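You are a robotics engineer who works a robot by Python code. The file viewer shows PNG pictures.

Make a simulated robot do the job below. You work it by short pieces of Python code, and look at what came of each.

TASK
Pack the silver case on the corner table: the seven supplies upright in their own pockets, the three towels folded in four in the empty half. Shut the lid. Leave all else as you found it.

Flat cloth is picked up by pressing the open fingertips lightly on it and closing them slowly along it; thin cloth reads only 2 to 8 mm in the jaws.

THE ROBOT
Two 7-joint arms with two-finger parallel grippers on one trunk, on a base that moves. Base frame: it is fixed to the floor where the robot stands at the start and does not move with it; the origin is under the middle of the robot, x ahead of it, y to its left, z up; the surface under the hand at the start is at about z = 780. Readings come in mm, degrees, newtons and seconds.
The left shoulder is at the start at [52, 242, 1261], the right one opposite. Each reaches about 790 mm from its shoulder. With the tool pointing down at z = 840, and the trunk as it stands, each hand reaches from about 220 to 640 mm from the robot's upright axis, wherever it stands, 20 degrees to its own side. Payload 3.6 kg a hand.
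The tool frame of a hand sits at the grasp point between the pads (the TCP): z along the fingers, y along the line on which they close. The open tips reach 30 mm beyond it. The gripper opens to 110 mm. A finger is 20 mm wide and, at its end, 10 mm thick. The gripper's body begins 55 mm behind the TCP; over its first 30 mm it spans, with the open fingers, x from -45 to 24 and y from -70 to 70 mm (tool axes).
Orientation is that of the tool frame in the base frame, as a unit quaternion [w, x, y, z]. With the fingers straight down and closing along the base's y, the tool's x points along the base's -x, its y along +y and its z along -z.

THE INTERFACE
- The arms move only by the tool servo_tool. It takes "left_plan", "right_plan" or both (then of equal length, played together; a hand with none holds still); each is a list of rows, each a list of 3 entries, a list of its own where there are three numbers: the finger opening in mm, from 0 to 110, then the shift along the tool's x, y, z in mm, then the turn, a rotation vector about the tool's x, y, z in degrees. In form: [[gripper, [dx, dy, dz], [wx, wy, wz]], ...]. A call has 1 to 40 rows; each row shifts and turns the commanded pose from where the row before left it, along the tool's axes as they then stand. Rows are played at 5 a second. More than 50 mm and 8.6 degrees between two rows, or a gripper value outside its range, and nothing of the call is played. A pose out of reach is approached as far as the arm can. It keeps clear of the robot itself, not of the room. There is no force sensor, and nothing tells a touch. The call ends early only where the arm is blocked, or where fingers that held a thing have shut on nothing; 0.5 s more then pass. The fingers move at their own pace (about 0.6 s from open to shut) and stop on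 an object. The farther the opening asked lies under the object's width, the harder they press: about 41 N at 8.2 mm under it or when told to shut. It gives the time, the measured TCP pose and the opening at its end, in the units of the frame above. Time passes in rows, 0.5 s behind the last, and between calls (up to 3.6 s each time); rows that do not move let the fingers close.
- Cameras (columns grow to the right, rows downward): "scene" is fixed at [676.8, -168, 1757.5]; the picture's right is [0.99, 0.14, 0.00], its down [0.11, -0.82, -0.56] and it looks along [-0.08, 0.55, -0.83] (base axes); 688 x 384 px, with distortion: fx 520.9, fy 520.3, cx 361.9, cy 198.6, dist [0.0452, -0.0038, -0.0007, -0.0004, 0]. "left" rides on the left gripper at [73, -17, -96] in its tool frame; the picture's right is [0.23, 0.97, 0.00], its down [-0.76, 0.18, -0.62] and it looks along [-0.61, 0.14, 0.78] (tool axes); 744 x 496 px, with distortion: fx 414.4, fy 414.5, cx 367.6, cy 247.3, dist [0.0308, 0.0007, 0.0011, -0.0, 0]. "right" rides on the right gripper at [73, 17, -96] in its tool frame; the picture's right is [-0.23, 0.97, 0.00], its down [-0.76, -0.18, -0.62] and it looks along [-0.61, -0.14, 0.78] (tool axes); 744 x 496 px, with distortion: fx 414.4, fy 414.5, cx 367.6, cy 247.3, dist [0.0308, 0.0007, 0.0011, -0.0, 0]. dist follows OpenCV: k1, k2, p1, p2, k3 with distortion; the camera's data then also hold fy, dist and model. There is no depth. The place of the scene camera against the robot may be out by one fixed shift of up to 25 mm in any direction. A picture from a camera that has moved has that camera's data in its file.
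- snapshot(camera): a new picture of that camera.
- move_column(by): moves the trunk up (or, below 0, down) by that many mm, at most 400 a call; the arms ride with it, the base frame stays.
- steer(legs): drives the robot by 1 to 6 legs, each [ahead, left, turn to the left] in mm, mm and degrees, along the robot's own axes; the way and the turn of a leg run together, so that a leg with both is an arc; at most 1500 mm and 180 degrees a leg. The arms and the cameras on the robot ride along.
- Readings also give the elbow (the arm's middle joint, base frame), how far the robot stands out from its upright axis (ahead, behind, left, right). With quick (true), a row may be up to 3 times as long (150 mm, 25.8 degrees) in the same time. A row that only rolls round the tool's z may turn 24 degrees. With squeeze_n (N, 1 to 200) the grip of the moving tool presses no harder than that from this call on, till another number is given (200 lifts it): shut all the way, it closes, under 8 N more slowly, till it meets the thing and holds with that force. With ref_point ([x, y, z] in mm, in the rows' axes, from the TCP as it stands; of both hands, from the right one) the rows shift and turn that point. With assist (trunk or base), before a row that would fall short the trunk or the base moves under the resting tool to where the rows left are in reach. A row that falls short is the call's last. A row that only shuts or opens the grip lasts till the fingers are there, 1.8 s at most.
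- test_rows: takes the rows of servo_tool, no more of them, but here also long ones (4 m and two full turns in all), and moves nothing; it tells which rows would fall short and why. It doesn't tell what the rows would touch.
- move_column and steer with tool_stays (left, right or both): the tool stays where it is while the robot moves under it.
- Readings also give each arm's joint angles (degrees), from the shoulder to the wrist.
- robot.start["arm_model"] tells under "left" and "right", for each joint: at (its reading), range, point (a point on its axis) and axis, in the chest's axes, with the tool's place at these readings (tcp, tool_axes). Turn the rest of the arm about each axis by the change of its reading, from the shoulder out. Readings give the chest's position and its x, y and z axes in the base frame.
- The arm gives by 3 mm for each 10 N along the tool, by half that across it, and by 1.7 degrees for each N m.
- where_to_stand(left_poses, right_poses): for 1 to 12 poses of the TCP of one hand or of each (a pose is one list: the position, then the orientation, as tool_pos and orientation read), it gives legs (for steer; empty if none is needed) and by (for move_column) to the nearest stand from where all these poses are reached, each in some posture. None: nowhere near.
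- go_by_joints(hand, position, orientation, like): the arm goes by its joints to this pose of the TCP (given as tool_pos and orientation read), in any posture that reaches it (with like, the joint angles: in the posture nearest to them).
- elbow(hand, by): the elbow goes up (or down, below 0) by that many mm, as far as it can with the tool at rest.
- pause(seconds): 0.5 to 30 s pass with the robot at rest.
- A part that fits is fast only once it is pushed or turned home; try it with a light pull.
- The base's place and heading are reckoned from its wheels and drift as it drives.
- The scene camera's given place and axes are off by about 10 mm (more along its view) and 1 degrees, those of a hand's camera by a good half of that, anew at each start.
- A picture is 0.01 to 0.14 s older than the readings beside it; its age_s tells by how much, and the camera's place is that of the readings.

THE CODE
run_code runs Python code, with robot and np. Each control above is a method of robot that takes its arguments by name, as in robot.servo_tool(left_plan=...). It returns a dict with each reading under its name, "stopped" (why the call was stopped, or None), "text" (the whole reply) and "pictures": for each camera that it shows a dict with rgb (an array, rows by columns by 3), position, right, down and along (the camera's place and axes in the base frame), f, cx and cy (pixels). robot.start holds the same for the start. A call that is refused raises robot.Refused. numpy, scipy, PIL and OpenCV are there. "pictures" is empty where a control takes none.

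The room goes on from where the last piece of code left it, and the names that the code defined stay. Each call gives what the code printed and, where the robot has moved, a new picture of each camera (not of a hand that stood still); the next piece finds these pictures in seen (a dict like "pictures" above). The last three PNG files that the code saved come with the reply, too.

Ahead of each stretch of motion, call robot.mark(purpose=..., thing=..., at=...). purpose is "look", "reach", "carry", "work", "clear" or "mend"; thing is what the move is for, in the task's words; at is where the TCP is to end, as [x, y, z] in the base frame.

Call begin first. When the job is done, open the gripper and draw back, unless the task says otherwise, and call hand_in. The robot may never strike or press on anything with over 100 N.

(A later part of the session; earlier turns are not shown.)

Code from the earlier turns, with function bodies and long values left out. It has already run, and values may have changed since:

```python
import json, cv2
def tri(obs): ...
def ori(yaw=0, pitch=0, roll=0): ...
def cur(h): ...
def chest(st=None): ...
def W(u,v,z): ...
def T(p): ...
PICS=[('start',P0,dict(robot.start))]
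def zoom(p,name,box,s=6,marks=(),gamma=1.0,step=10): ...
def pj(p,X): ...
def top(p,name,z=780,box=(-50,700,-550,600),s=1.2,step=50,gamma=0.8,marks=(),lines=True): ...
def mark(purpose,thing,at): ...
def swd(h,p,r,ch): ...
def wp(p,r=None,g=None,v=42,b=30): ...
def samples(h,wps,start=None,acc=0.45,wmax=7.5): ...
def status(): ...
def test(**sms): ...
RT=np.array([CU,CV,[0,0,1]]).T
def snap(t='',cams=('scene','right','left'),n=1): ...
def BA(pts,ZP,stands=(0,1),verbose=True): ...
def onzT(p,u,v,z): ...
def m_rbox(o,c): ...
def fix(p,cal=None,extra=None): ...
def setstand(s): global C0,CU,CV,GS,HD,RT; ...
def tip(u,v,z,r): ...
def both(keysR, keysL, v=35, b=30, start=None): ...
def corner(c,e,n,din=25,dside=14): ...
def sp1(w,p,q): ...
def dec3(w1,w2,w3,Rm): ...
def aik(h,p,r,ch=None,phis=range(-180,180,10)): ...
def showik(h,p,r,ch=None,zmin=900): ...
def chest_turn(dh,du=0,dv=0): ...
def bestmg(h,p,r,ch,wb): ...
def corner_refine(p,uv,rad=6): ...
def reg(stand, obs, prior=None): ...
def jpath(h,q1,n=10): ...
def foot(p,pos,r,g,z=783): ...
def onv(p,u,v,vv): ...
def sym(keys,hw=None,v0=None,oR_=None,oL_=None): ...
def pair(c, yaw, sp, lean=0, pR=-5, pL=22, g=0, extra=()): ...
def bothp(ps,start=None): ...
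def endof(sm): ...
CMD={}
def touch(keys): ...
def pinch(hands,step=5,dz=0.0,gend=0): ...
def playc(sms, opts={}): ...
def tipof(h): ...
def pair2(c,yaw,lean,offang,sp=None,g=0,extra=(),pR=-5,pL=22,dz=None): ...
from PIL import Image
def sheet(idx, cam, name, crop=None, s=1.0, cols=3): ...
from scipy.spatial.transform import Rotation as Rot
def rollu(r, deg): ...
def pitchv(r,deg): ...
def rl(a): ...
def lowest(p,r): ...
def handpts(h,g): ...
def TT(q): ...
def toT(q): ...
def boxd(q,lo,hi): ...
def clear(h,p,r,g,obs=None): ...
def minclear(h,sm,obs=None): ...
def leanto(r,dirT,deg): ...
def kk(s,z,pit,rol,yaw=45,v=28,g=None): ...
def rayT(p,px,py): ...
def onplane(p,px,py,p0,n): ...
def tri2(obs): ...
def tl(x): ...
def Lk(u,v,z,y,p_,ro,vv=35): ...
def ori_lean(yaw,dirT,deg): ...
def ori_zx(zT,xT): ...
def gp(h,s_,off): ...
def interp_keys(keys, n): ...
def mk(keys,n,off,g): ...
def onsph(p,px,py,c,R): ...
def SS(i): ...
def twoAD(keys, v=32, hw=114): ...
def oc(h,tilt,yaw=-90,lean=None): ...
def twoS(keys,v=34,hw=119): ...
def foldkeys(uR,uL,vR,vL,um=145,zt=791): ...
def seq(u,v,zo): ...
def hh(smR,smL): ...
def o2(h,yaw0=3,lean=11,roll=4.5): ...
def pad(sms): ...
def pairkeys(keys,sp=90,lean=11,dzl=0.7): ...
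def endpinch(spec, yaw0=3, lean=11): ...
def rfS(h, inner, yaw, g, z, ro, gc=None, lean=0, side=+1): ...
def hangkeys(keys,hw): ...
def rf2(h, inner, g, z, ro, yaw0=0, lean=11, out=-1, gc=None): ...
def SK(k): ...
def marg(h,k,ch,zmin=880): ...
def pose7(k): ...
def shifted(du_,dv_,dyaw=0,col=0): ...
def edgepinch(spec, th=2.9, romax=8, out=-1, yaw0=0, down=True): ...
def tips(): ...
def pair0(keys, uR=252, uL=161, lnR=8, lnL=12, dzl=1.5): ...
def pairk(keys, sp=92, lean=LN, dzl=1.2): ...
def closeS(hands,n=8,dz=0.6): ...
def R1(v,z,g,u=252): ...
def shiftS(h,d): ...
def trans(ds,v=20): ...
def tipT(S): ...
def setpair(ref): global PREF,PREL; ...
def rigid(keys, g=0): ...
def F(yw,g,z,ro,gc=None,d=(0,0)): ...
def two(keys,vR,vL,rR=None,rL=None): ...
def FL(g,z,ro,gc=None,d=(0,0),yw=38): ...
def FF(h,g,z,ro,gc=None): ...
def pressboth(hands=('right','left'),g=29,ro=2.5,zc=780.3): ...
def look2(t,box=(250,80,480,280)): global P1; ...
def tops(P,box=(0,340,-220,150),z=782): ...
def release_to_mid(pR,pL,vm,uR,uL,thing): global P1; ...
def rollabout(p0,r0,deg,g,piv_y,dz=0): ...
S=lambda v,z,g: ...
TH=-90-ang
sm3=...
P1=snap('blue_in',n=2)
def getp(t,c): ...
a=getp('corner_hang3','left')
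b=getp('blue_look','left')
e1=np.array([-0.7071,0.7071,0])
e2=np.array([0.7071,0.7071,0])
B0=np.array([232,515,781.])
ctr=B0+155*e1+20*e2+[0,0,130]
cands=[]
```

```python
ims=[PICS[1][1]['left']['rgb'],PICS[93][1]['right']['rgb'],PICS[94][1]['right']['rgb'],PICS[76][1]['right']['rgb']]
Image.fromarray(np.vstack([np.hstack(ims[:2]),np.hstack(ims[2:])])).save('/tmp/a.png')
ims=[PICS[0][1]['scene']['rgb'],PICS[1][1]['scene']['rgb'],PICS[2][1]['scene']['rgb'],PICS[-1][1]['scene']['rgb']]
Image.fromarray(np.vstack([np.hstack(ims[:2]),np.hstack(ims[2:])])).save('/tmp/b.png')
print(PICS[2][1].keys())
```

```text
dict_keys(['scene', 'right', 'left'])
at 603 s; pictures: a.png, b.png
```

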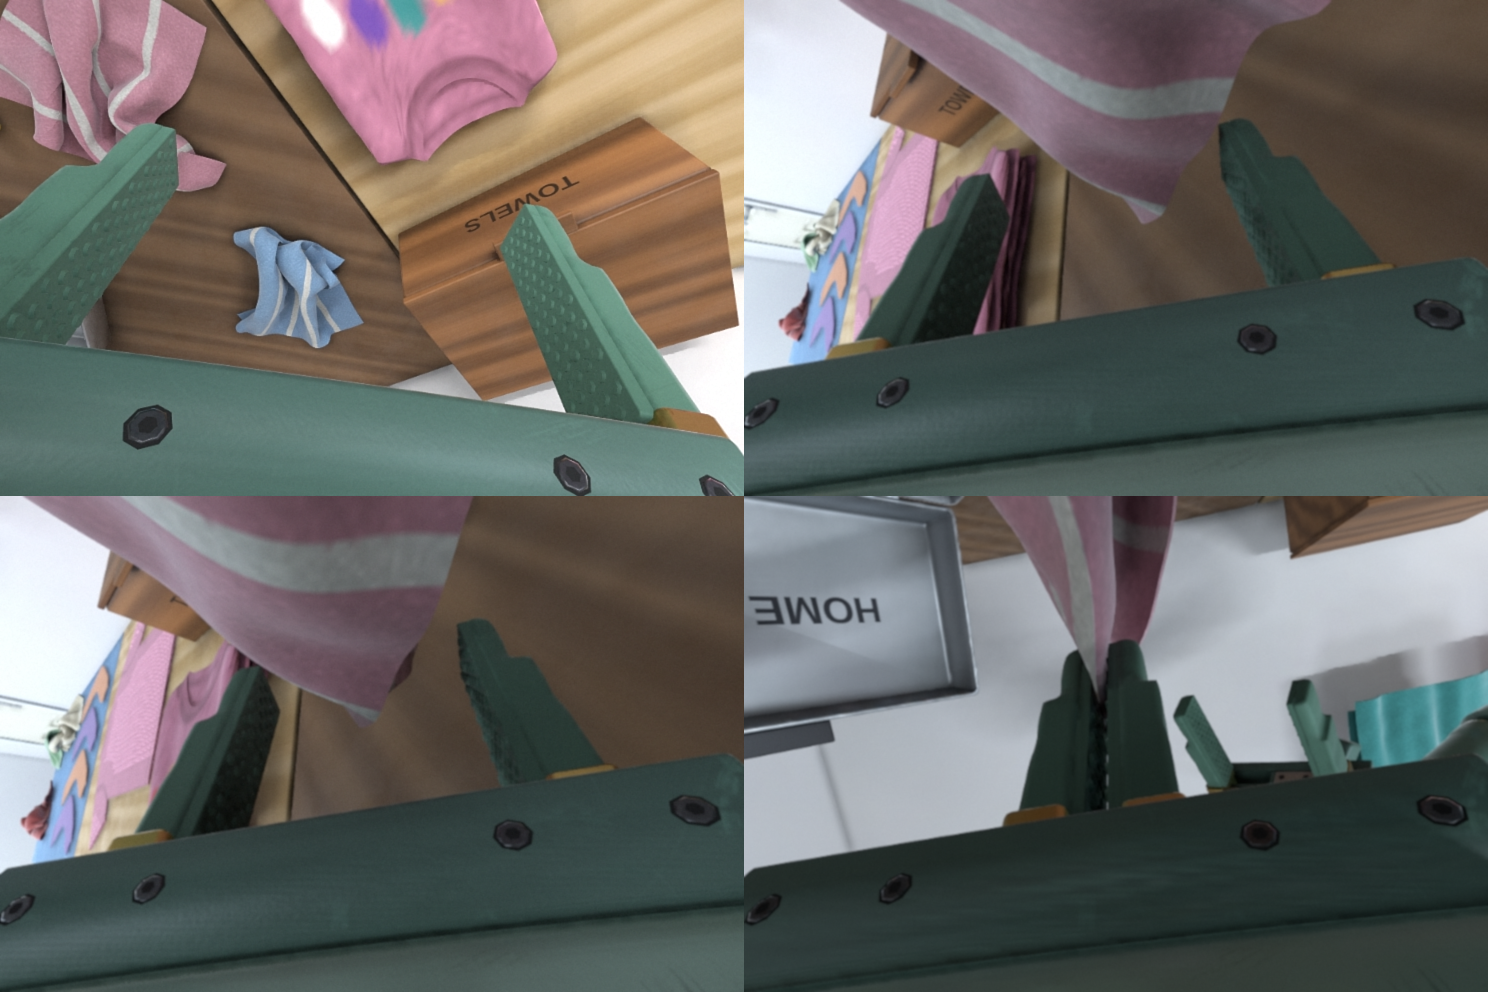

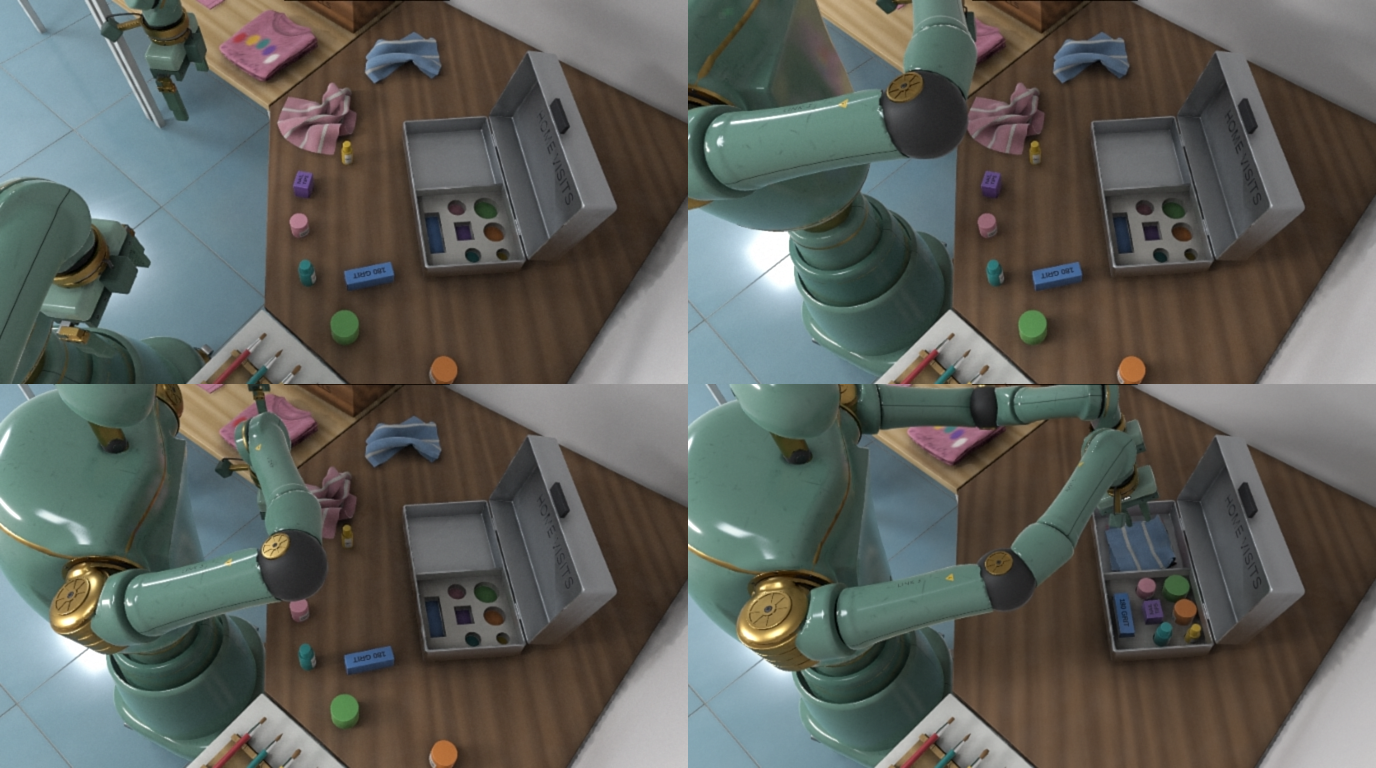

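```python
A=PICS[1][1]['left']; Bp=dict(PICS[85][1]['left'])
zoom(A,'/tmp/a.png',(385,100,744,420),s=4,gamma=0.8)
print([ (i,PICS[i][0],PICS[i][1]['left']['rgb'].shape) for i in range(85,94)])
zoom(Bp,'/tmp/b.png',(480,125,744,370),s=5,gamma=0.8);
```

```text
[(85, 'corner_hang3', (496, 744, 3)), (86, 'corner_hang3', (496, 744, 3)), (87, 'ch3', (496, 744, 3)), (88, 'ch3', (496, 744, 3)), (89, 'ch3', (496, 744, 3)), (90, 'ch3', (496, 744, 3)), (91, 'ch3', (496, 744, 3)), (92, 'pre_c', (496, 744, 3)), (93, 'at_c', (496, 744, 3))]
at 603 s; pictures: a.png, b.png
```

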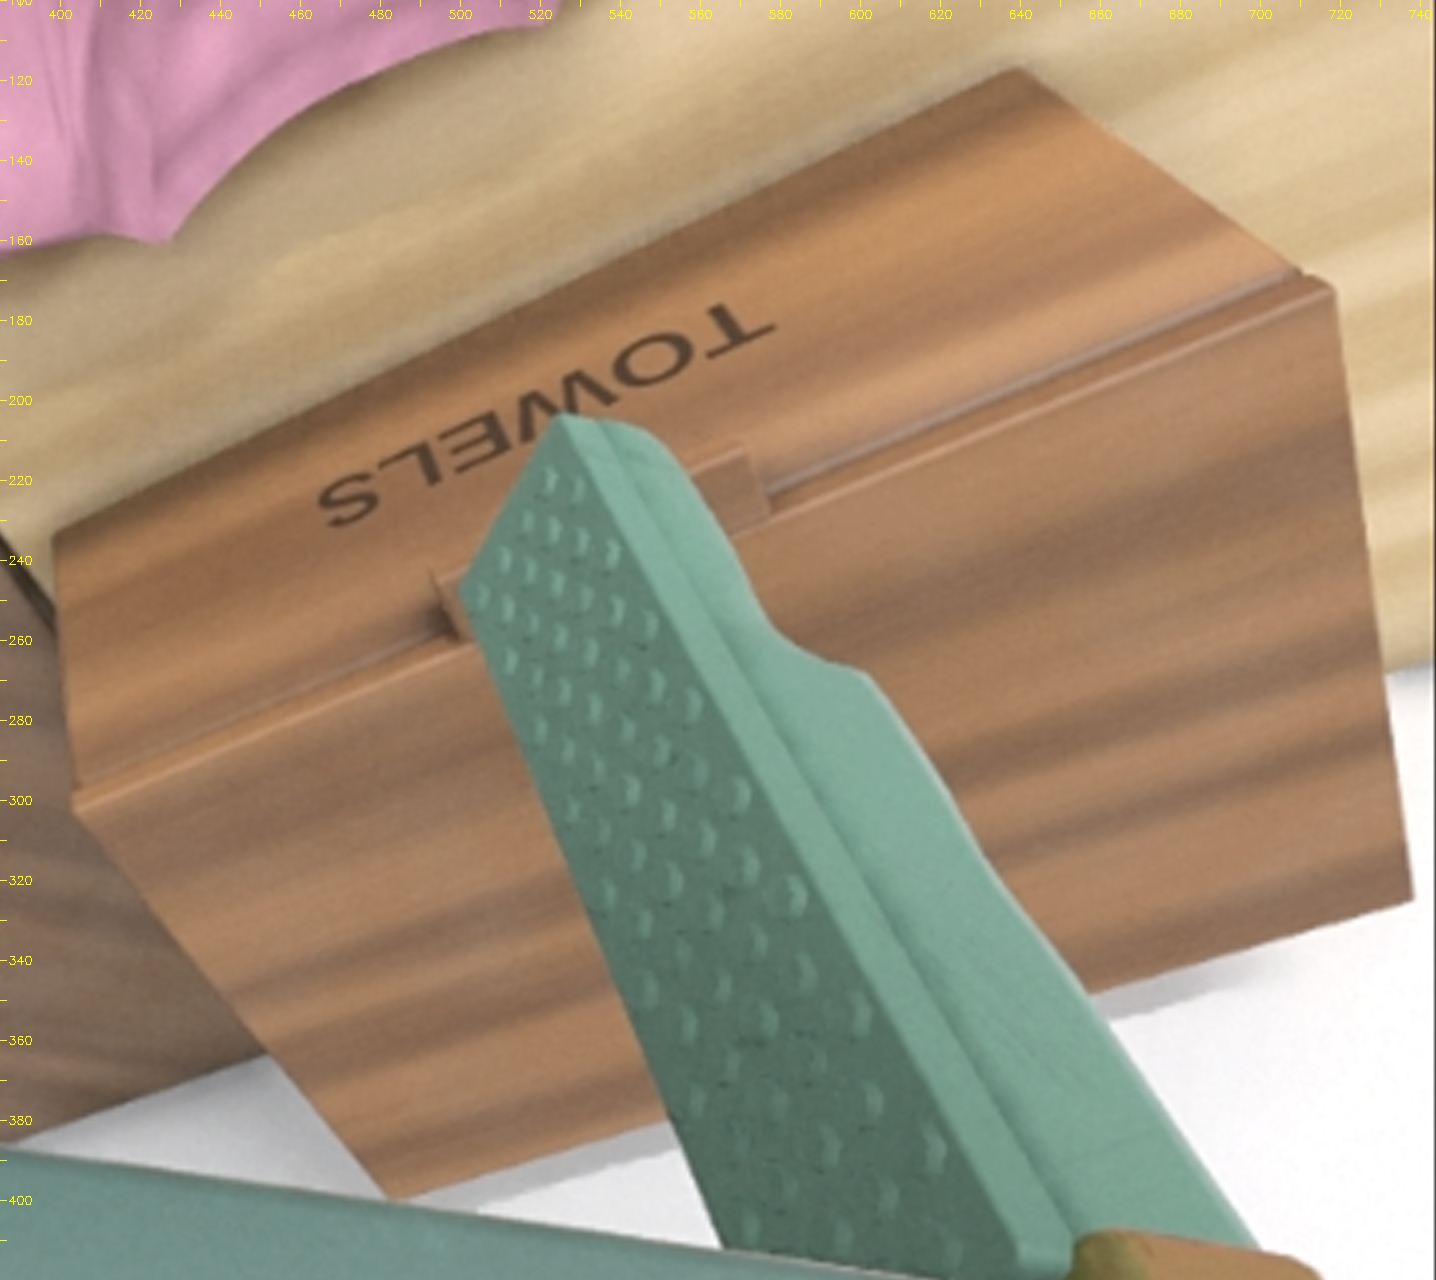

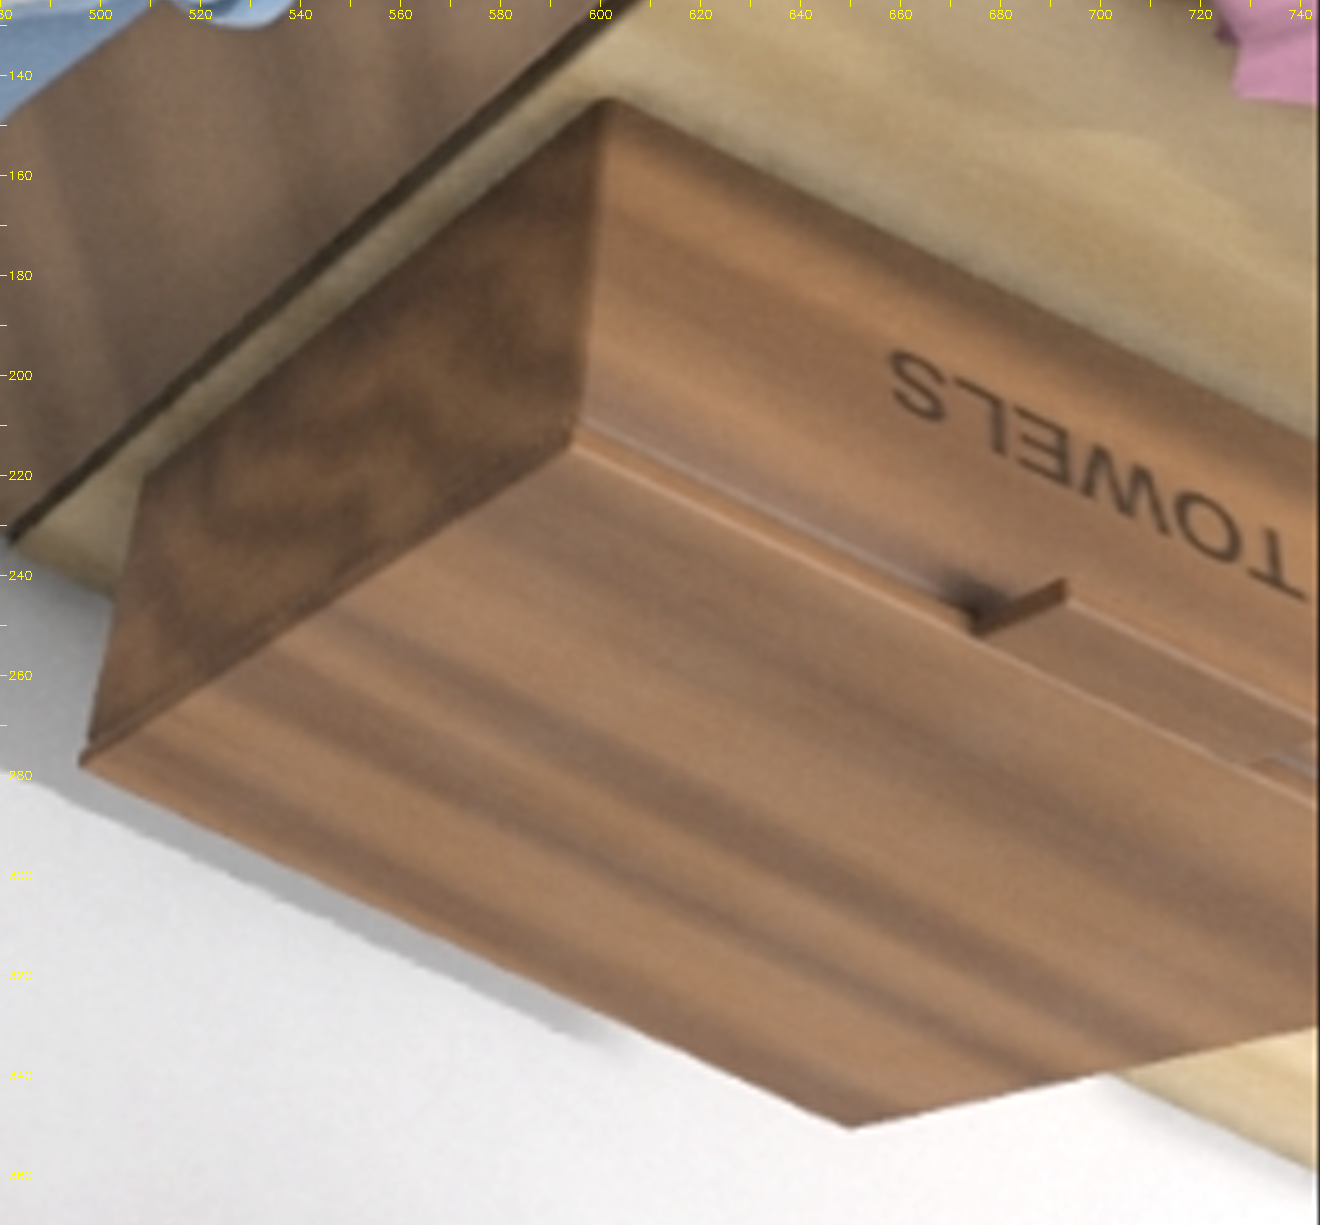

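```python
from scipy.optimize import least_squares
def boxpts(x):
    u0,v0,th,L,D,H,z0,tw,td=x[:9]
    a=np.array([np.cos(th),np.sin(th),0]); b=np.array([np.sin(th),-np.cos(th),0]); O=np.array([u0,v0,z0]); Z=np.array([0,0,1.])
    return dict(bfr=O,bfl=O+L*a,bbr=O+D*b,tfr=O+H*Z,tfl=O+L*a+H*Z,tbr=O+D*b+H*Z,tbl=O+L*a+D*b+H*Z,
      tabr=O+(L-tw)/2*a-td*b+H*Z,tabl=O+(L+tw)/2*a-td*b+H*Z,rootr=O+(L-tw)/2*a+H*Z,rootl=O+(L+tw)/2*a+H*Z)
oA=dict(bfr=(398,234),bfl=(639.5,116.5),tfr=(403.5,302.5),tfl=(719,172.5),tbr=(483,400.5),tbl=(738.5,325),tabr=(493.5,245.5),tabl=(571.5,212),rootl=(577.5,229.5))
oB=dict(bfr=(601.5,144.5),bbr=(508.5,220.5),tfr=(595,215),tbr=(496,278),tbl=(650,351),tabr=(693.5,244.5),rootr=(675,252.5))
Cp=getp('blue_look','left'); oC=dict(bfr=(583,271.5))
Dp=PICS[76][1]['right']; oD=dict(tbr=(547,60))
qA,qB,qC,qD=fix(A),fix(Bp),fix(Cp),fix(Dp)
def res(x):
    P=boxpts(x); out=[]
    for q,o,sh in((qA,oA,x[9:12]),(qB,oB,np.zeros(3)),(qC,oC,np.zeros(3)),(qD,oD,np.zeros(3))):
        for k,px in o.items(): out+=list(np.ravel(pj(q,W(*(P[k]+sh))))-px)
    out+=list(x[9:12]/np.array([6,6,3]))+[(x[6]-780)/1.5]
    return np.array(out)
s=least_squares(res,[232,515,np.radians(135),310,200,140,780,80,25,0,0,0.]); print(np.round(s.x,1),np.degrees(s.x[2])); print(np.round(res(s.x),1))
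BX=s.x.copy(); print({k:np.round(v) for k,v in boxpts(BX).items()})
# wall line (table back edge) and T-shirt stack
for px in((482,233),(700,340),(744,359)): print('wall foot B',np.round(onzT(Bp,*px,780)))
for px in((731,269),(744,266),(385,386),(452,364)): print('wall foot A',np.round(onzT(A,*px,780)))
```

```text
[235.3 519.4   2.3 276.2 205.4 115.3 780.7  67.9  21.9  -3.3  -4.5   4.7] 134.57132771657635
[-0.6  0.9  0.7  0.6  0.3  0.2 -1.2 -0.7 -0.4  0.6 -0.6 -0.4  0.7 -0.4  0.  -0.5  1.   0.   0.9  1.3  1.5  1.5  0.9 -0.7  1.7  0.1 -0.1  0.3 -0.1
  0.8 -0.   0.8 -2.1 -1.5 -1.6  1.6 -0.6 -0.7  1.6  0.5]
{'bfr': array([235., 519., 781.]), 'bfl': array([ 41., 716., 781.]), 'bbr': array([382., 664., 781.]), 'tfr': array([235., 519., 896.]), 'tfl': array([ 41., 716., 896.]), 'tbr': array([382., 664., 896.]), 'tbl': array([188., 860., 896.]), 'tabr': array([147., 578., 896.]), 'tabl': array([ 99., 627., 896.]), 'rootr': array([162., 594., 896.]), 'rootl': array([115., 642., 896.])}
wall foot B [439. 693. 780.]
wall foot B [ 112. 1029.  780.]
wall foot B [  47. 1088.  780.]
wall foot A [193. 951. 780.]
wall foot A [185. 962. 780.]
wall foot A [551. 580. 780.]
wall foot A [467. 671. 780.]
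at 603 s; pictures: none, as the robot has not moved
```

```python
def setbox(x):
    global BA,BB,BO,BH,BD,BL
    th=x[2]; BA=np.array([np.cos(th),np.sin(th),0]); BB=np.array([np.sin(th),-np.cos(th),0]); BL,BD=x[3],x[4]; BH=x[5]+x[6]
    BO=np.array([x[0],x[1],0])+BL/2*BA
setbox(BX)
def BT(s,d,z): return BO+s*BA+d*BB+np.array([0,0,z])
def TB(t): t=np.array(t,float)-BO; return np.array([t@BA,t@BB,t[2]])
def ob(phi,yaw=0,spin=0):
    c,s=np.cos(np.radians(phi)),np.sin(np.radians(phi)); Z=np.array([0,0,1.])
    z=c*BB-s*Z; y=s*BB+c*Z; x=np.cross(y,z)
    return Rot.from_matrix(RT@Rot.from_euler('z',yaw,degrees=True).as_matrix()@np.stack([x,y,z],1))*Rot.from_euler('z',spin,degrees=True)
def ray(p,px):
    a=np.array(onzT(p,*px,0)); b=np.array(onzT(p,*px,500)); c=T(np.array(fix(p)['position']))
    d=b-a; d/=np.linalg.norm(d)
    al=RT.T@np.array(fix(p)['along'])
    return c,(d if d@al>0 else -d)
def on_d(p,px,d0):
    c,d=ray(p,px); t=(d0-TB(c)[1])/(d@BB); return TB(c+t*d)
Dp=PICS[76][1]['right']
for px in((612,208),(744,166),(618,268),(744,215),(600,215)): print('teal',np.round(on_d(Dp,px,BD+50)))
# T-shirt stack corners (top about 830)
for px in((376,162),(430,160),(528,104),(557,58),(268,0),(540,0)): print('shirt',np.round(TB(onzT(A,*px,825))))
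Sc=PICS[0][1]['scene']
print('left cur',np.round(TB(tipT(cur('left')))), 'shoulder',np.round(TB([-188,201,1092])))
print(np.degrees((ob(68,-44.6).inv()*cur('left')[1]).magnitude()))
for th,phis in((0,(20,30,40,50)),(45,(30,45)),(80,(30,40,50)),(95,(20,30,40,50))):
    for phi in phis:
        R_=205; t=BT(0,BD-R_*np.cos(np.radians(th))-(15 if th==0 else 0),889+R_*np.sin(np.radians(th))); r=ob(phi)
        print(th,phi,np.round(swd('left',tip(*t,r),r,chest())),end=' | '); showik('left',tip(*t,r),r)
```

```text
Traceback (most recent call last):
  File "code313", line 18, in on_d
    c,d=ray(p,px); t=(d0-TB(c)[1])/(d@BB); return TB(c+t*d)
        ~~~^^^^^^
  File "code313", line 13, in ray
    a=np.array(onzT(p,*px,0)); b=np.array(onzT(p,*px,500)); c=T(np.array(fix(p)['position']))
               ~~~~^^^^^^^^^
  File "code30", line 3, in onzT
    def onzT(p,u,v,z): return T(onz(fix(p),u,v,z))
                                ~~~^^^^^^^^^^^^^^
  File "code2", line 8, in onz
    o,d=ray(p,u,v); return o+d*(z-o[2])/d[2]
        ~~~^^^^^^^
TypeError: ray() takes 2 positional arguments but 3 were given
at 603 s; pictures: none, as the robot has not moved
```

```python
import linecache
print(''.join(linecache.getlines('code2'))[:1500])
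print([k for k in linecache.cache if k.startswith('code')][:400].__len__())
import re
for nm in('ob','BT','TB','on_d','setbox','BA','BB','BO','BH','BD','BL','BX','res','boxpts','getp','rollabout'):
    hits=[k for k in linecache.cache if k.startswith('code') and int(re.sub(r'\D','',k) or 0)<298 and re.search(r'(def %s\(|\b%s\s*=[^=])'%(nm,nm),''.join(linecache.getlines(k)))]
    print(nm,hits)
```

```text
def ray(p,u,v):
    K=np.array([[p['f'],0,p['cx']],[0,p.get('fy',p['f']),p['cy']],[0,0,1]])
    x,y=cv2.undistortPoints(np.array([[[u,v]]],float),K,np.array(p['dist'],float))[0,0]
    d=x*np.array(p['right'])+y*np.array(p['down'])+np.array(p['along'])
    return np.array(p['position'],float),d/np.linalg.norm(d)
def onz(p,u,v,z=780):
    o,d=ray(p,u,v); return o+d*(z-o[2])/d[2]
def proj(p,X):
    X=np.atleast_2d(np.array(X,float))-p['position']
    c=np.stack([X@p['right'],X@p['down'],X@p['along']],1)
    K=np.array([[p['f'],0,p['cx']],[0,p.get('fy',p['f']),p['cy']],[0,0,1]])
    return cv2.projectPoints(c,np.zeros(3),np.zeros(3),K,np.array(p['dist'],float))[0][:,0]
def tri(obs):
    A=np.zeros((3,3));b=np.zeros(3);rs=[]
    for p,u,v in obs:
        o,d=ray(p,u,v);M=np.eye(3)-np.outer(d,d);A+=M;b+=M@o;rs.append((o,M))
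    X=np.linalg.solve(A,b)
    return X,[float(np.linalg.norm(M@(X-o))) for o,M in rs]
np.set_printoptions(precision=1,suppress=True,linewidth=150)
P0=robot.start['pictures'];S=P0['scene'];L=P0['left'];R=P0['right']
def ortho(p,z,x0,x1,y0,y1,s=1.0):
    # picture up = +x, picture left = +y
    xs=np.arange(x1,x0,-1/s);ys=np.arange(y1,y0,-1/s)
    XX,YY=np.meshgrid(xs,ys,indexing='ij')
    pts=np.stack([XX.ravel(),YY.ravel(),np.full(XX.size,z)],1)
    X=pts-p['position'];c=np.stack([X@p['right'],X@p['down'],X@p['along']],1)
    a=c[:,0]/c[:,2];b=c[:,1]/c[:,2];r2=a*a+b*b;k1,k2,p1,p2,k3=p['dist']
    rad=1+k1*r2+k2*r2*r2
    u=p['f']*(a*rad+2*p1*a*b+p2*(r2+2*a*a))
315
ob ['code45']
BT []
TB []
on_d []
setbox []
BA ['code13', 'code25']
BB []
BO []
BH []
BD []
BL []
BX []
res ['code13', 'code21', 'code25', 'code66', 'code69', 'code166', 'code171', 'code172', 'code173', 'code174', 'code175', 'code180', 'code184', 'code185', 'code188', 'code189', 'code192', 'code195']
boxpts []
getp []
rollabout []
at 603 s; pictures: none, as the robot has not moved
```

```python
src=''.join(linecache.getlines('code2')); exec(src[:src.index('def onz')])
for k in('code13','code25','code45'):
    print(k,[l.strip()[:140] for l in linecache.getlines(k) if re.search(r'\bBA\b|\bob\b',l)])
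def rayT(p,px):
    o,d=ray(fix(p),*px); return T(o),RT.T@d
def on_d(p,px,d0):
    c,d=rayT(p,px); t=(d0-TB(c)[1])/(d@BB); return TB(c+t*d)
Dp=PICS[76][1]['right']
for px in((612,208),(744,166),(618,268),(744,215),(600,215)): print('teal',np.round(on_d(Dp,px,BD+50)))
for px in((376,162),(430,160),(528,104),(557,58),(268,0),(540,0)): print('shirt',np.round(TB(onzT(A,*px,825))))
print('left cur',np.round(TB(tipT(cur('left')))), 'shoulder',np.round(TB([-188,201,1092])))
print(np.degrees((ob(68,-44.6).inv()*cur('left')[1]).magnitude()))
for th,phis in((0,(20,30,40,50)),(45,(30,45)),(80,(30,40,50)),(95,(20,30,40,50))):
    for phi in phis:
        R_=205; t=BT(0,BD-R_*np.cos(np.radians(th))-(15 if th==0 else 0),889+R_*np.sin(np.radians(th))); r=ob(phi)
        print(th,phi,np.round(swd('left',tip(*t,r),r,chest())),end=' | '); showik('left',tip(*t,r),r)
```

```text
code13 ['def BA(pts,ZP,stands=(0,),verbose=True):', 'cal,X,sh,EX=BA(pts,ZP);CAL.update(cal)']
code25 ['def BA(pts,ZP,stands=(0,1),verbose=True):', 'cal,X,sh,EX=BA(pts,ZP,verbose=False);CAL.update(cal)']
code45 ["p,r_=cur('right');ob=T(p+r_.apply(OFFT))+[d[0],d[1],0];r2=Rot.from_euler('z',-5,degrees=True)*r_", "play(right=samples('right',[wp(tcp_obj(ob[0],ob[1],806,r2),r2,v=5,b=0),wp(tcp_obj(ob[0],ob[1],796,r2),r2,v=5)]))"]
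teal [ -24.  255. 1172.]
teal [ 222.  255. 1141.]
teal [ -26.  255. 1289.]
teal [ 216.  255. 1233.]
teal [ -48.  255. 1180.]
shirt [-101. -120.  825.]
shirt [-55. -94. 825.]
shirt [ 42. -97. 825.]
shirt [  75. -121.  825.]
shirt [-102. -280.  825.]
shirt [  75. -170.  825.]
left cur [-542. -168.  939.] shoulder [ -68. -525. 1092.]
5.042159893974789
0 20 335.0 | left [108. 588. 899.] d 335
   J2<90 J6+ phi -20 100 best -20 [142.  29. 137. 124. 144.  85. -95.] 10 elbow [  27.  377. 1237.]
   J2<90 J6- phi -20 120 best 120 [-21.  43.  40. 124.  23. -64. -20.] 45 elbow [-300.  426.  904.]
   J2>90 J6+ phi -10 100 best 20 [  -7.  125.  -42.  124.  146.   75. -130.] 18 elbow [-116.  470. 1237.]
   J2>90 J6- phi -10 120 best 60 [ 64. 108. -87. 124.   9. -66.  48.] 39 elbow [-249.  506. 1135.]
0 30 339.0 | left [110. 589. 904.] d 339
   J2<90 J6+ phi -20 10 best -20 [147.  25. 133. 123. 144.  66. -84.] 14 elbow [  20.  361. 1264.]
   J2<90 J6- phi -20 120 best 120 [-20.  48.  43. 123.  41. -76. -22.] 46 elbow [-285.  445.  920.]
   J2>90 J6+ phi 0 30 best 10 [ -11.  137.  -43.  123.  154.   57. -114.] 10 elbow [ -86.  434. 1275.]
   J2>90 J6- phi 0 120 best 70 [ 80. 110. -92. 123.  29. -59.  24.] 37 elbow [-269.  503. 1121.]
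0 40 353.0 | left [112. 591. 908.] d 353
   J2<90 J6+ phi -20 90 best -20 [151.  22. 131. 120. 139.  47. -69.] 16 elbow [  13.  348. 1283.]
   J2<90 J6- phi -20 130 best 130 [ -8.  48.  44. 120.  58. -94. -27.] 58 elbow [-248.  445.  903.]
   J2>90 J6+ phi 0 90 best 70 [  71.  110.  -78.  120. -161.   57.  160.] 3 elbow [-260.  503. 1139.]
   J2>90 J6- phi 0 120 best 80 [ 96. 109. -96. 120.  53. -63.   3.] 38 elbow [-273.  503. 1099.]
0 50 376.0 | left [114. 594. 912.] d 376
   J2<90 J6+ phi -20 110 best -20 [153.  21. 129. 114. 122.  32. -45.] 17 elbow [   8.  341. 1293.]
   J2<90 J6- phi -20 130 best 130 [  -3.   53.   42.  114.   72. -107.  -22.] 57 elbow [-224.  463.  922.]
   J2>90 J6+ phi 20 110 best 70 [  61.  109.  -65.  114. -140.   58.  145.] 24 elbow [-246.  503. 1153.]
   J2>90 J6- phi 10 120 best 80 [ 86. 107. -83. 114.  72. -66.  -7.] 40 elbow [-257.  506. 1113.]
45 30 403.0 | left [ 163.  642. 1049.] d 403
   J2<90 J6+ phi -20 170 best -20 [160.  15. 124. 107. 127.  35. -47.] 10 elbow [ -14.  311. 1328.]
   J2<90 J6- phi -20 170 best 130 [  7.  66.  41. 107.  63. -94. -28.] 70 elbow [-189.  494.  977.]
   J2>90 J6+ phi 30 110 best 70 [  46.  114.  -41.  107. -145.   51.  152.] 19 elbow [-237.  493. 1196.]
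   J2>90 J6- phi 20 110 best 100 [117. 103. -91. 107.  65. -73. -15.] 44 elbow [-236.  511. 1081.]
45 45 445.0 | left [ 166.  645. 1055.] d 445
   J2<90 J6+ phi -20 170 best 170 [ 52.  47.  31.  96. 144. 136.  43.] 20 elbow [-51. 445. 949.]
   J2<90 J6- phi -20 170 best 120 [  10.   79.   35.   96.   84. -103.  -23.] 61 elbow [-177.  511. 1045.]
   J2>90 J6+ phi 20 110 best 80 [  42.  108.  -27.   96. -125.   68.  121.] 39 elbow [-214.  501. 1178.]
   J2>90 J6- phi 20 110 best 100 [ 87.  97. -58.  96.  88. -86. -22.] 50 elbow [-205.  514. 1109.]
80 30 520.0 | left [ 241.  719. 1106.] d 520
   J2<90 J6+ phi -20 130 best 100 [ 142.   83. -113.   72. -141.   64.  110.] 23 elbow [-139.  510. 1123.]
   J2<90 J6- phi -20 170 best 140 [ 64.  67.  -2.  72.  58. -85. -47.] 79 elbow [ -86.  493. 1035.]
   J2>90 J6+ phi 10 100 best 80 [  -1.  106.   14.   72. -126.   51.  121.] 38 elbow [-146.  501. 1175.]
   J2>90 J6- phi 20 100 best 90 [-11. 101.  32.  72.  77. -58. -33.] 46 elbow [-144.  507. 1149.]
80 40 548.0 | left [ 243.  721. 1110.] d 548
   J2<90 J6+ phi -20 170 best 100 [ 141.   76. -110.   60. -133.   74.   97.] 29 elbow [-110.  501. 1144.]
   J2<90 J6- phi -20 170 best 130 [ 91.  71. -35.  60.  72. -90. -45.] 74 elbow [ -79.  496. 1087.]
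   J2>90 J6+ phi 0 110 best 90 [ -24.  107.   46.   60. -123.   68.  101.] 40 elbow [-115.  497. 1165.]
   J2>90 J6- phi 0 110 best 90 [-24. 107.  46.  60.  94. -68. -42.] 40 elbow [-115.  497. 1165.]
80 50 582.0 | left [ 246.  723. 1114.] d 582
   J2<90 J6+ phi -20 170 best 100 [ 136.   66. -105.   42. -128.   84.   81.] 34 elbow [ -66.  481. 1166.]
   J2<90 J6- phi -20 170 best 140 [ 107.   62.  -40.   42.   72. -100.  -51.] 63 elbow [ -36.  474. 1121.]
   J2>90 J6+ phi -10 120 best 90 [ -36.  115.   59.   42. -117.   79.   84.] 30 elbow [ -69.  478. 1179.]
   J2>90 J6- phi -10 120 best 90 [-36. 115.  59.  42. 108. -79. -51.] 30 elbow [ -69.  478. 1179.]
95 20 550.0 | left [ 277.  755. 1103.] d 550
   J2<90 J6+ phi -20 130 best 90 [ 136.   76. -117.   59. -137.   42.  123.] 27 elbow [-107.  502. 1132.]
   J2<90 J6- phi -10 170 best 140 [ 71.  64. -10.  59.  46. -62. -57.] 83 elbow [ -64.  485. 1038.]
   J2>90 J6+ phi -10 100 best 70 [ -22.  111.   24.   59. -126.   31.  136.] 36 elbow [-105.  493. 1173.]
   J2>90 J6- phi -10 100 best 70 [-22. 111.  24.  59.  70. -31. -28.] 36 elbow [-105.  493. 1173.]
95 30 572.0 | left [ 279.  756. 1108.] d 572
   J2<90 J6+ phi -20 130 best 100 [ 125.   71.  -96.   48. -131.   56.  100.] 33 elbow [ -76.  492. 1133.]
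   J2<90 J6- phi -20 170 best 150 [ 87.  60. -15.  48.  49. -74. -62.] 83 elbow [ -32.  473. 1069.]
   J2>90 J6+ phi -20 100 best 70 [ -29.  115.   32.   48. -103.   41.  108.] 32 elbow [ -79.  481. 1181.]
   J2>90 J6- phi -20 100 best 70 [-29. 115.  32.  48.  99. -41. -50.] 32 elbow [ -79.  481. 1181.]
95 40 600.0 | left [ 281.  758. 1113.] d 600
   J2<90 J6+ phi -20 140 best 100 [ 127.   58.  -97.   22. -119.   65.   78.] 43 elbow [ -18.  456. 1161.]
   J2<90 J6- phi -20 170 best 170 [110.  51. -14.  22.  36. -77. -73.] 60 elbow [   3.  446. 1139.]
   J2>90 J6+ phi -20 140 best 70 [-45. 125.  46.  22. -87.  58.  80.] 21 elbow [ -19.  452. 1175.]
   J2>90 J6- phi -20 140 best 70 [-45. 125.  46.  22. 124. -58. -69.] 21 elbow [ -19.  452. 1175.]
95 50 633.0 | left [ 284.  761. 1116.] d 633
at 603 s; pictures: none, as the robot has not moved
```

```python
def lidpose(th,phi,g,rad,off=0,s=0,hd=None,hz=None):
    # lower pad's tip edge on the lid's underside at radius rad (off = gap under it)
    hd=BD if hd is None else hd; hz=BH-7 if hz is None else hz
    c,sn=np.cos(np.radians(th)),np.sin(np.radians(th)); d=hd-rad*c-off*sn; z=hz+rad*sn-off*c
    cy,sy=np.cos(np.radians(phi)),np.sin(np.radians(phi)); r=ob(phi)
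    return tip(*BT(s,d+g/2*sy,z+g/2*cy),r),r,g
rr=ob(30)
wps=[wp(tip(*BT(-330,-150,985),ob(55,-28)),ob(55,-28),36,v=42,b=60),wp(tip(*BT(-60,-62,915),ob(33,-3)),ob(33,-3),45,v=42,b=40),wp(tip(*BT(0,-42,895),rr),rr,45,v=25)]
smL=samples('left',wps,start=CMD['left'])
arc=[(0,30,45,212,15),(2,30,45,212,9),(15,30,45,210,5),(30,30,45,206,0),(45,30,45,203,0),(60,30,45,200,0),(75,32,45,198,0),(85,34,45,197,0),(93,35,45,197,0)]
smA=samples('left',[wp(*lidpose(*a),v=22,b=25) for a in arc],start=smL[-1])
print(len(smL),len(smA)); print(minclear('left',smL), min(hh([CMD['right']],smL)))
r=test(left=smL+smA[::2][:40-len(smL)-1]+[smA[-1]]); print(r['text'][:600])
print([np.round(TB(tipT(s_))) for s_ in smL[::2]])
```

```text
17 19
{'front': (110, 0), 'left': (104, 0), 'back': (158, 0), 'div': (188, 0), 'sup': (192, 0), 'tall': (290, 0), 'lid': (138, 0), 'table': (85, 16)} 39
28 rows; test: every row is in reach
every row is in reach
[array([-533., -166.,  942.]), array([-467., -161.,  956.]), array([-387., -155.,  973.]), array([-307., -141.,  976.]), array([-231., -117.,  959.]), array([-154.,  -92.,  939.]), array([-79., -68., 920.]), array([-31., -52., 905.]), array([ -0., -42., 895.])]
at 603 s; pictures: scene
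```

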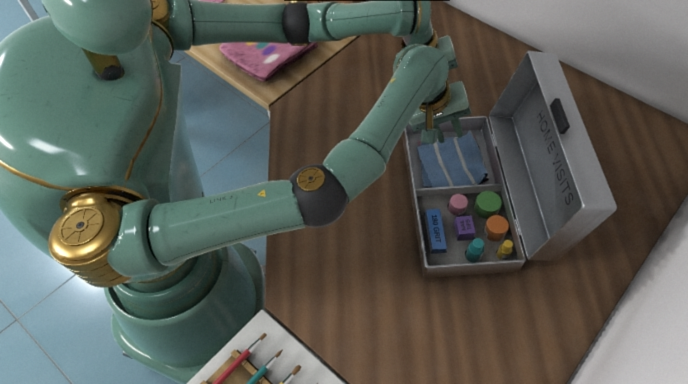

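```python
mark('reach','towel box lid',lidpose(*arc[0])[0])
playc({'left':smL}); status(); P1=snap('pre_tab',cams=('left',),n=3)
q=fix(P1['left']); P=boxpts(BX)
zoom(P1['left'],'/tmp/a.png',(150,0,600,330),s=3,marks=[np.vstack([pj(q,W(*v)) for v in P.values()])[:8],np.vstack([pj(q,W(*v)) for v in P.values()])[8:]]);
```

```text
left 17 rows; err [-0.2  0.1 -0.5] 0.05 open 45.2
right [388.7   3.5 968. ] yaw/pitch/roll [ 90.1   5.2 -22.1] open 26.1 q [ 110.   -0.  -90.   55. -129.   92.  120.] elb [ 137. -240. 1124.]
left [ 89.7 570.2 909.5] yaw/pitch/roll [-45.4  -0.   60. ] open 45.2 q [ 48. 115. -71. 129.  22. -60.  43.] elb [-251.  495. 1186.]
chest [-198.5  -40.1 1096.9] t 606.9
at 607 s; pictures: scene, left, a.png
```

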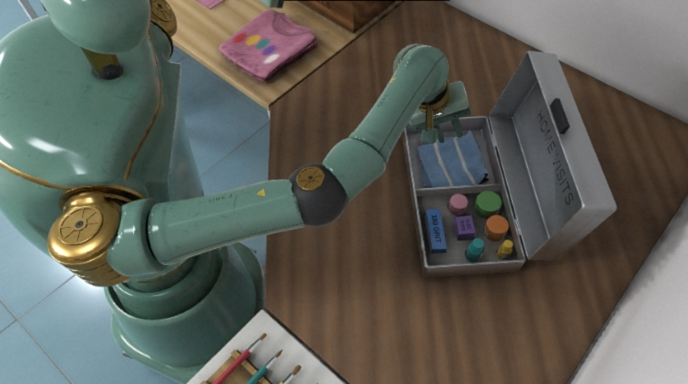

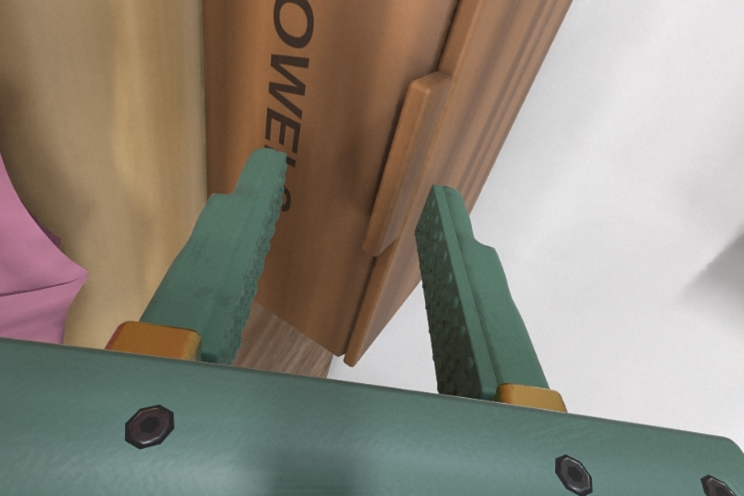

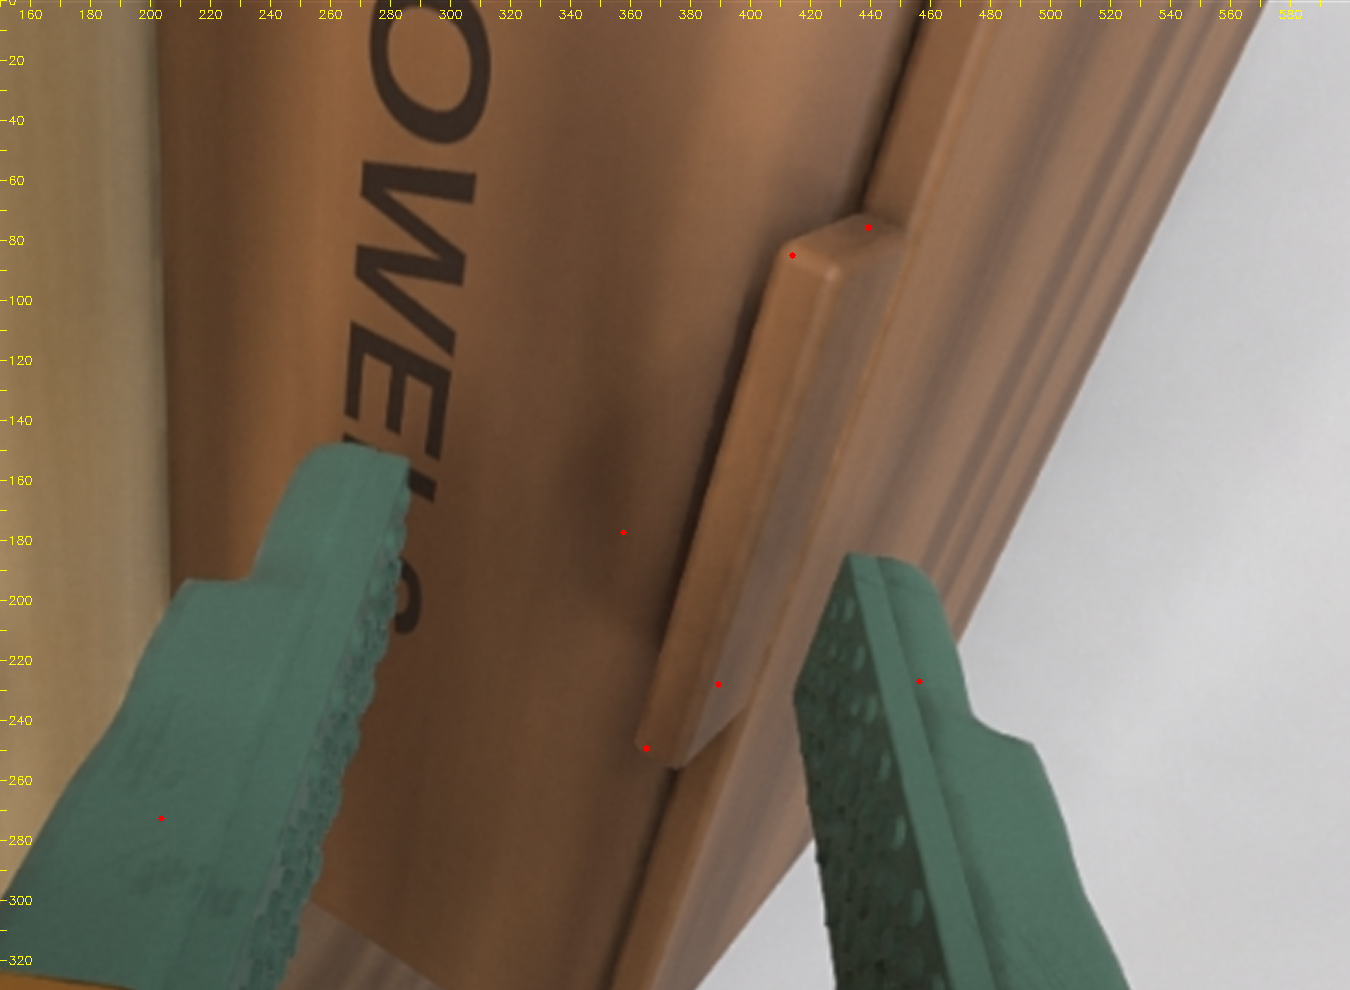

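```python
E=P1['left']; qE=fix(E)
oE=dict(tabl=(429,91),tabr=(377,256.5),rootl=(452,77),tfr=(353,367),rootr=(399,236))
oE2=dict(tabl=(410.5,81),tabr=(361.5,248),rootl=(438,70),tfr=(343,361))
def linedist(q,X1,X2,px):
    a=np.ravel(pj(q,W(*X1)));b=np.ravel(pj(q,W(*X2)));n=np.array([b[1]-a[1],a[0]-b[0]]);return (np.array(px)-a)@n/np.linalg.norm(n)
def res2(x):
    P=boxpts(x); out=[]
    for q,o,sh in((qA,oA,x[9:12]),(qB,oB,x[12:15]),(qC,oC,x[12:15]),(qD,oD,x[12:15]),(qE,oE,np.zeros(3))):
        for k,px in o.items(): out+=list(np.ravel(pj(q,W(*(P[k]+sh))))-px)
    for k,px in oE2.items(): out+=list(np.ravel(pj(qE,W(*(P[k]-[0,0,x[15]]))))-px)
    f=lambda t:P['bfr']*(1-t)+P['bfl']*t
    for px in((202.5,5),(207,190)): out.append(linedist(qE,f(0.3),f(0.8),px))
    g_=lambda t:P['tbr']*(1-t)+P['tbl']*t
    for px in((572,0),(470,213)): out.append(linedist(qE,g_(0.1),g_(0.8),px))
    out+=list(x[9:12]/np.array([6,6,5]))+list(x[12:15]/5)+[(x[6]-781)/3]
    return np.array(out)
s=least_squares(res2,list(BX)+[0,0,0,7]); print(np.round(s.x,1),np.degrees(s.x[2])); print(np.round(res2(s.x),1))
BX2=s.x.copy(); setbox(BX2); print(BH,BD,BO, np.round(TB(tipT(cur('left'))),1))
```

```text
[233.3 520.6   2.4 273.8 205.  117.  784.8  68.4  22.3  -3.   -5.9   1.4   1.9  -1.   -4.8   6.8] 134.79410969828086
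[-0.4  0.2 -0.9 -0.3  0.7  0.8 -1.5 -0.6  0.9  1.3  0.1  0.1 -0.2 -0.   0.3 -0.9  1.5  0.1  1.   1.   2.2  1.3  0.9  0.   2.3  0.8 -0.1  0.2 -0.6
  0.6 -0.8  0.9 -2.3 -2.  -0.9  2.   0.4 -2.2 -1.1 -0.1  1.9  1.3 -0.6  1.8  0.6 -2.5 -0.3 -0.1  0.5  0.6 -1.5  1.5  0.   1.6  1.1  0.3 -2.8 -0.7
 -0.5 -1.   0.3  0.4 -0.2 -1.   1.3]
901.782905073599 205.02994048002975 [136.9 617.7   0. ] [ -0.6 -41.  894.5]
at 607 s; pictures: none, as the robot has not moved
```

```python
mark('work','towel box lid',lidpose(94,35,45,197)[0])
arc1=[(0,30,45,212,15),(1,30,45,212,10),(8,30,45,211,7),(20,30,45,209,3)]
smA=samples('left',[wp(*lidpose(*arc1[0]),v=16,b=8)]+[wp(*lidpose(*a),v=14,b=15) for a in arc1[1:]],start=CMD['left'])
print([np.round(TB(tipT(s_))) for s_ in smA])
playc({'left':smA}); P1=snap('lid20',cams=('left',),n=2)
```

```text
[array([ -1., -31., 896.]), array([ -0., -16., 897.]), array([ -0.,  -1., 899.]), array([  0.,   4., 909.]), array([  0.,   5., 922.]), array([ -0.,   7., 936.]), array([  0.,  10., 948.]), array([ -0.,  13., 961.]), array([ -0.,  16., 974.]), array([ -0.,  19., 983.])]
left 10 rows; err [-0.4  0.2 -0.7] 0.22 open 45.6
at 609 s; pictures: scene, left
```

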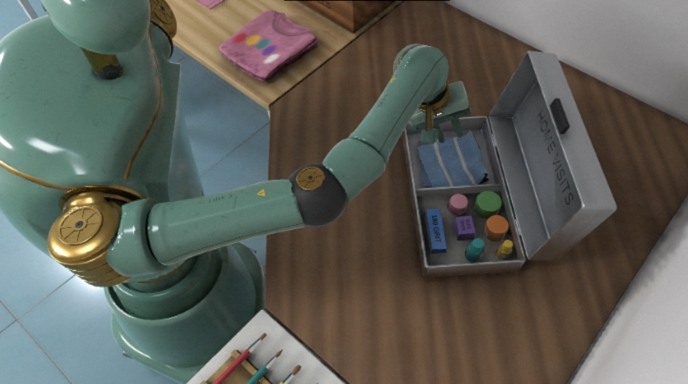

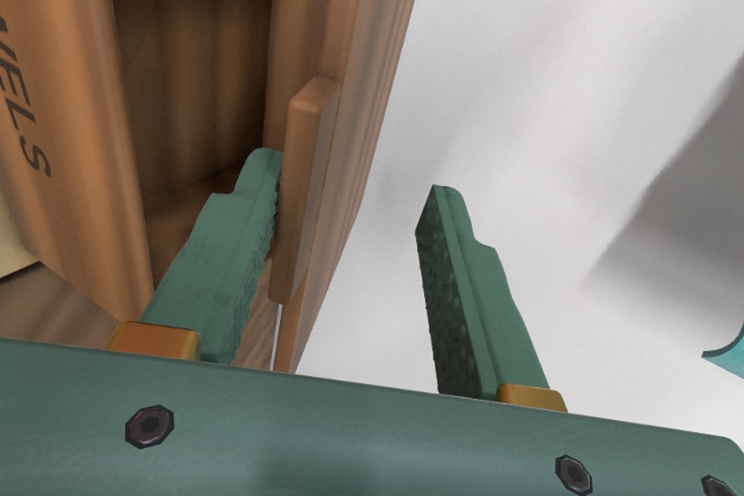

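```python
F_=P1['left']
X,e=tri([(fix(F_),703,354),(fix(Dp),612,208)]); print(np.round(TB(T(X))),e)
zoom(Dp,'/tmp/a.png',(560,130,744,290),s=5);
qF=fix(F_)
def lidpt(th,s,rad,up,hd=None,hz=None):
    hd=BD if hd is None else hd; hz=BH-6.8 if hz is None else hz
    c,sn=np.cos(np.radians(th)),np.sin(np.radians(th)); return BT(s,hd-rad*c+up*sn,hz+rad*sn+up*c)
mk=[np.vstack([pj(qF,W(*lidpt(19.8,s_,r_,u_))) for s_ in(34.2,-34.2) for r_ in(227.3,205) for u_ in(0,6.8)])]
zoom(F_,'/tmp/b.png',(200,40,420,380),s=3,marks=mk);
```

```text
[ -81.  163. 1156.] [0.32614098244207496, 0.326140982441845]
at 609 s; pictures: a.png, b.png
```

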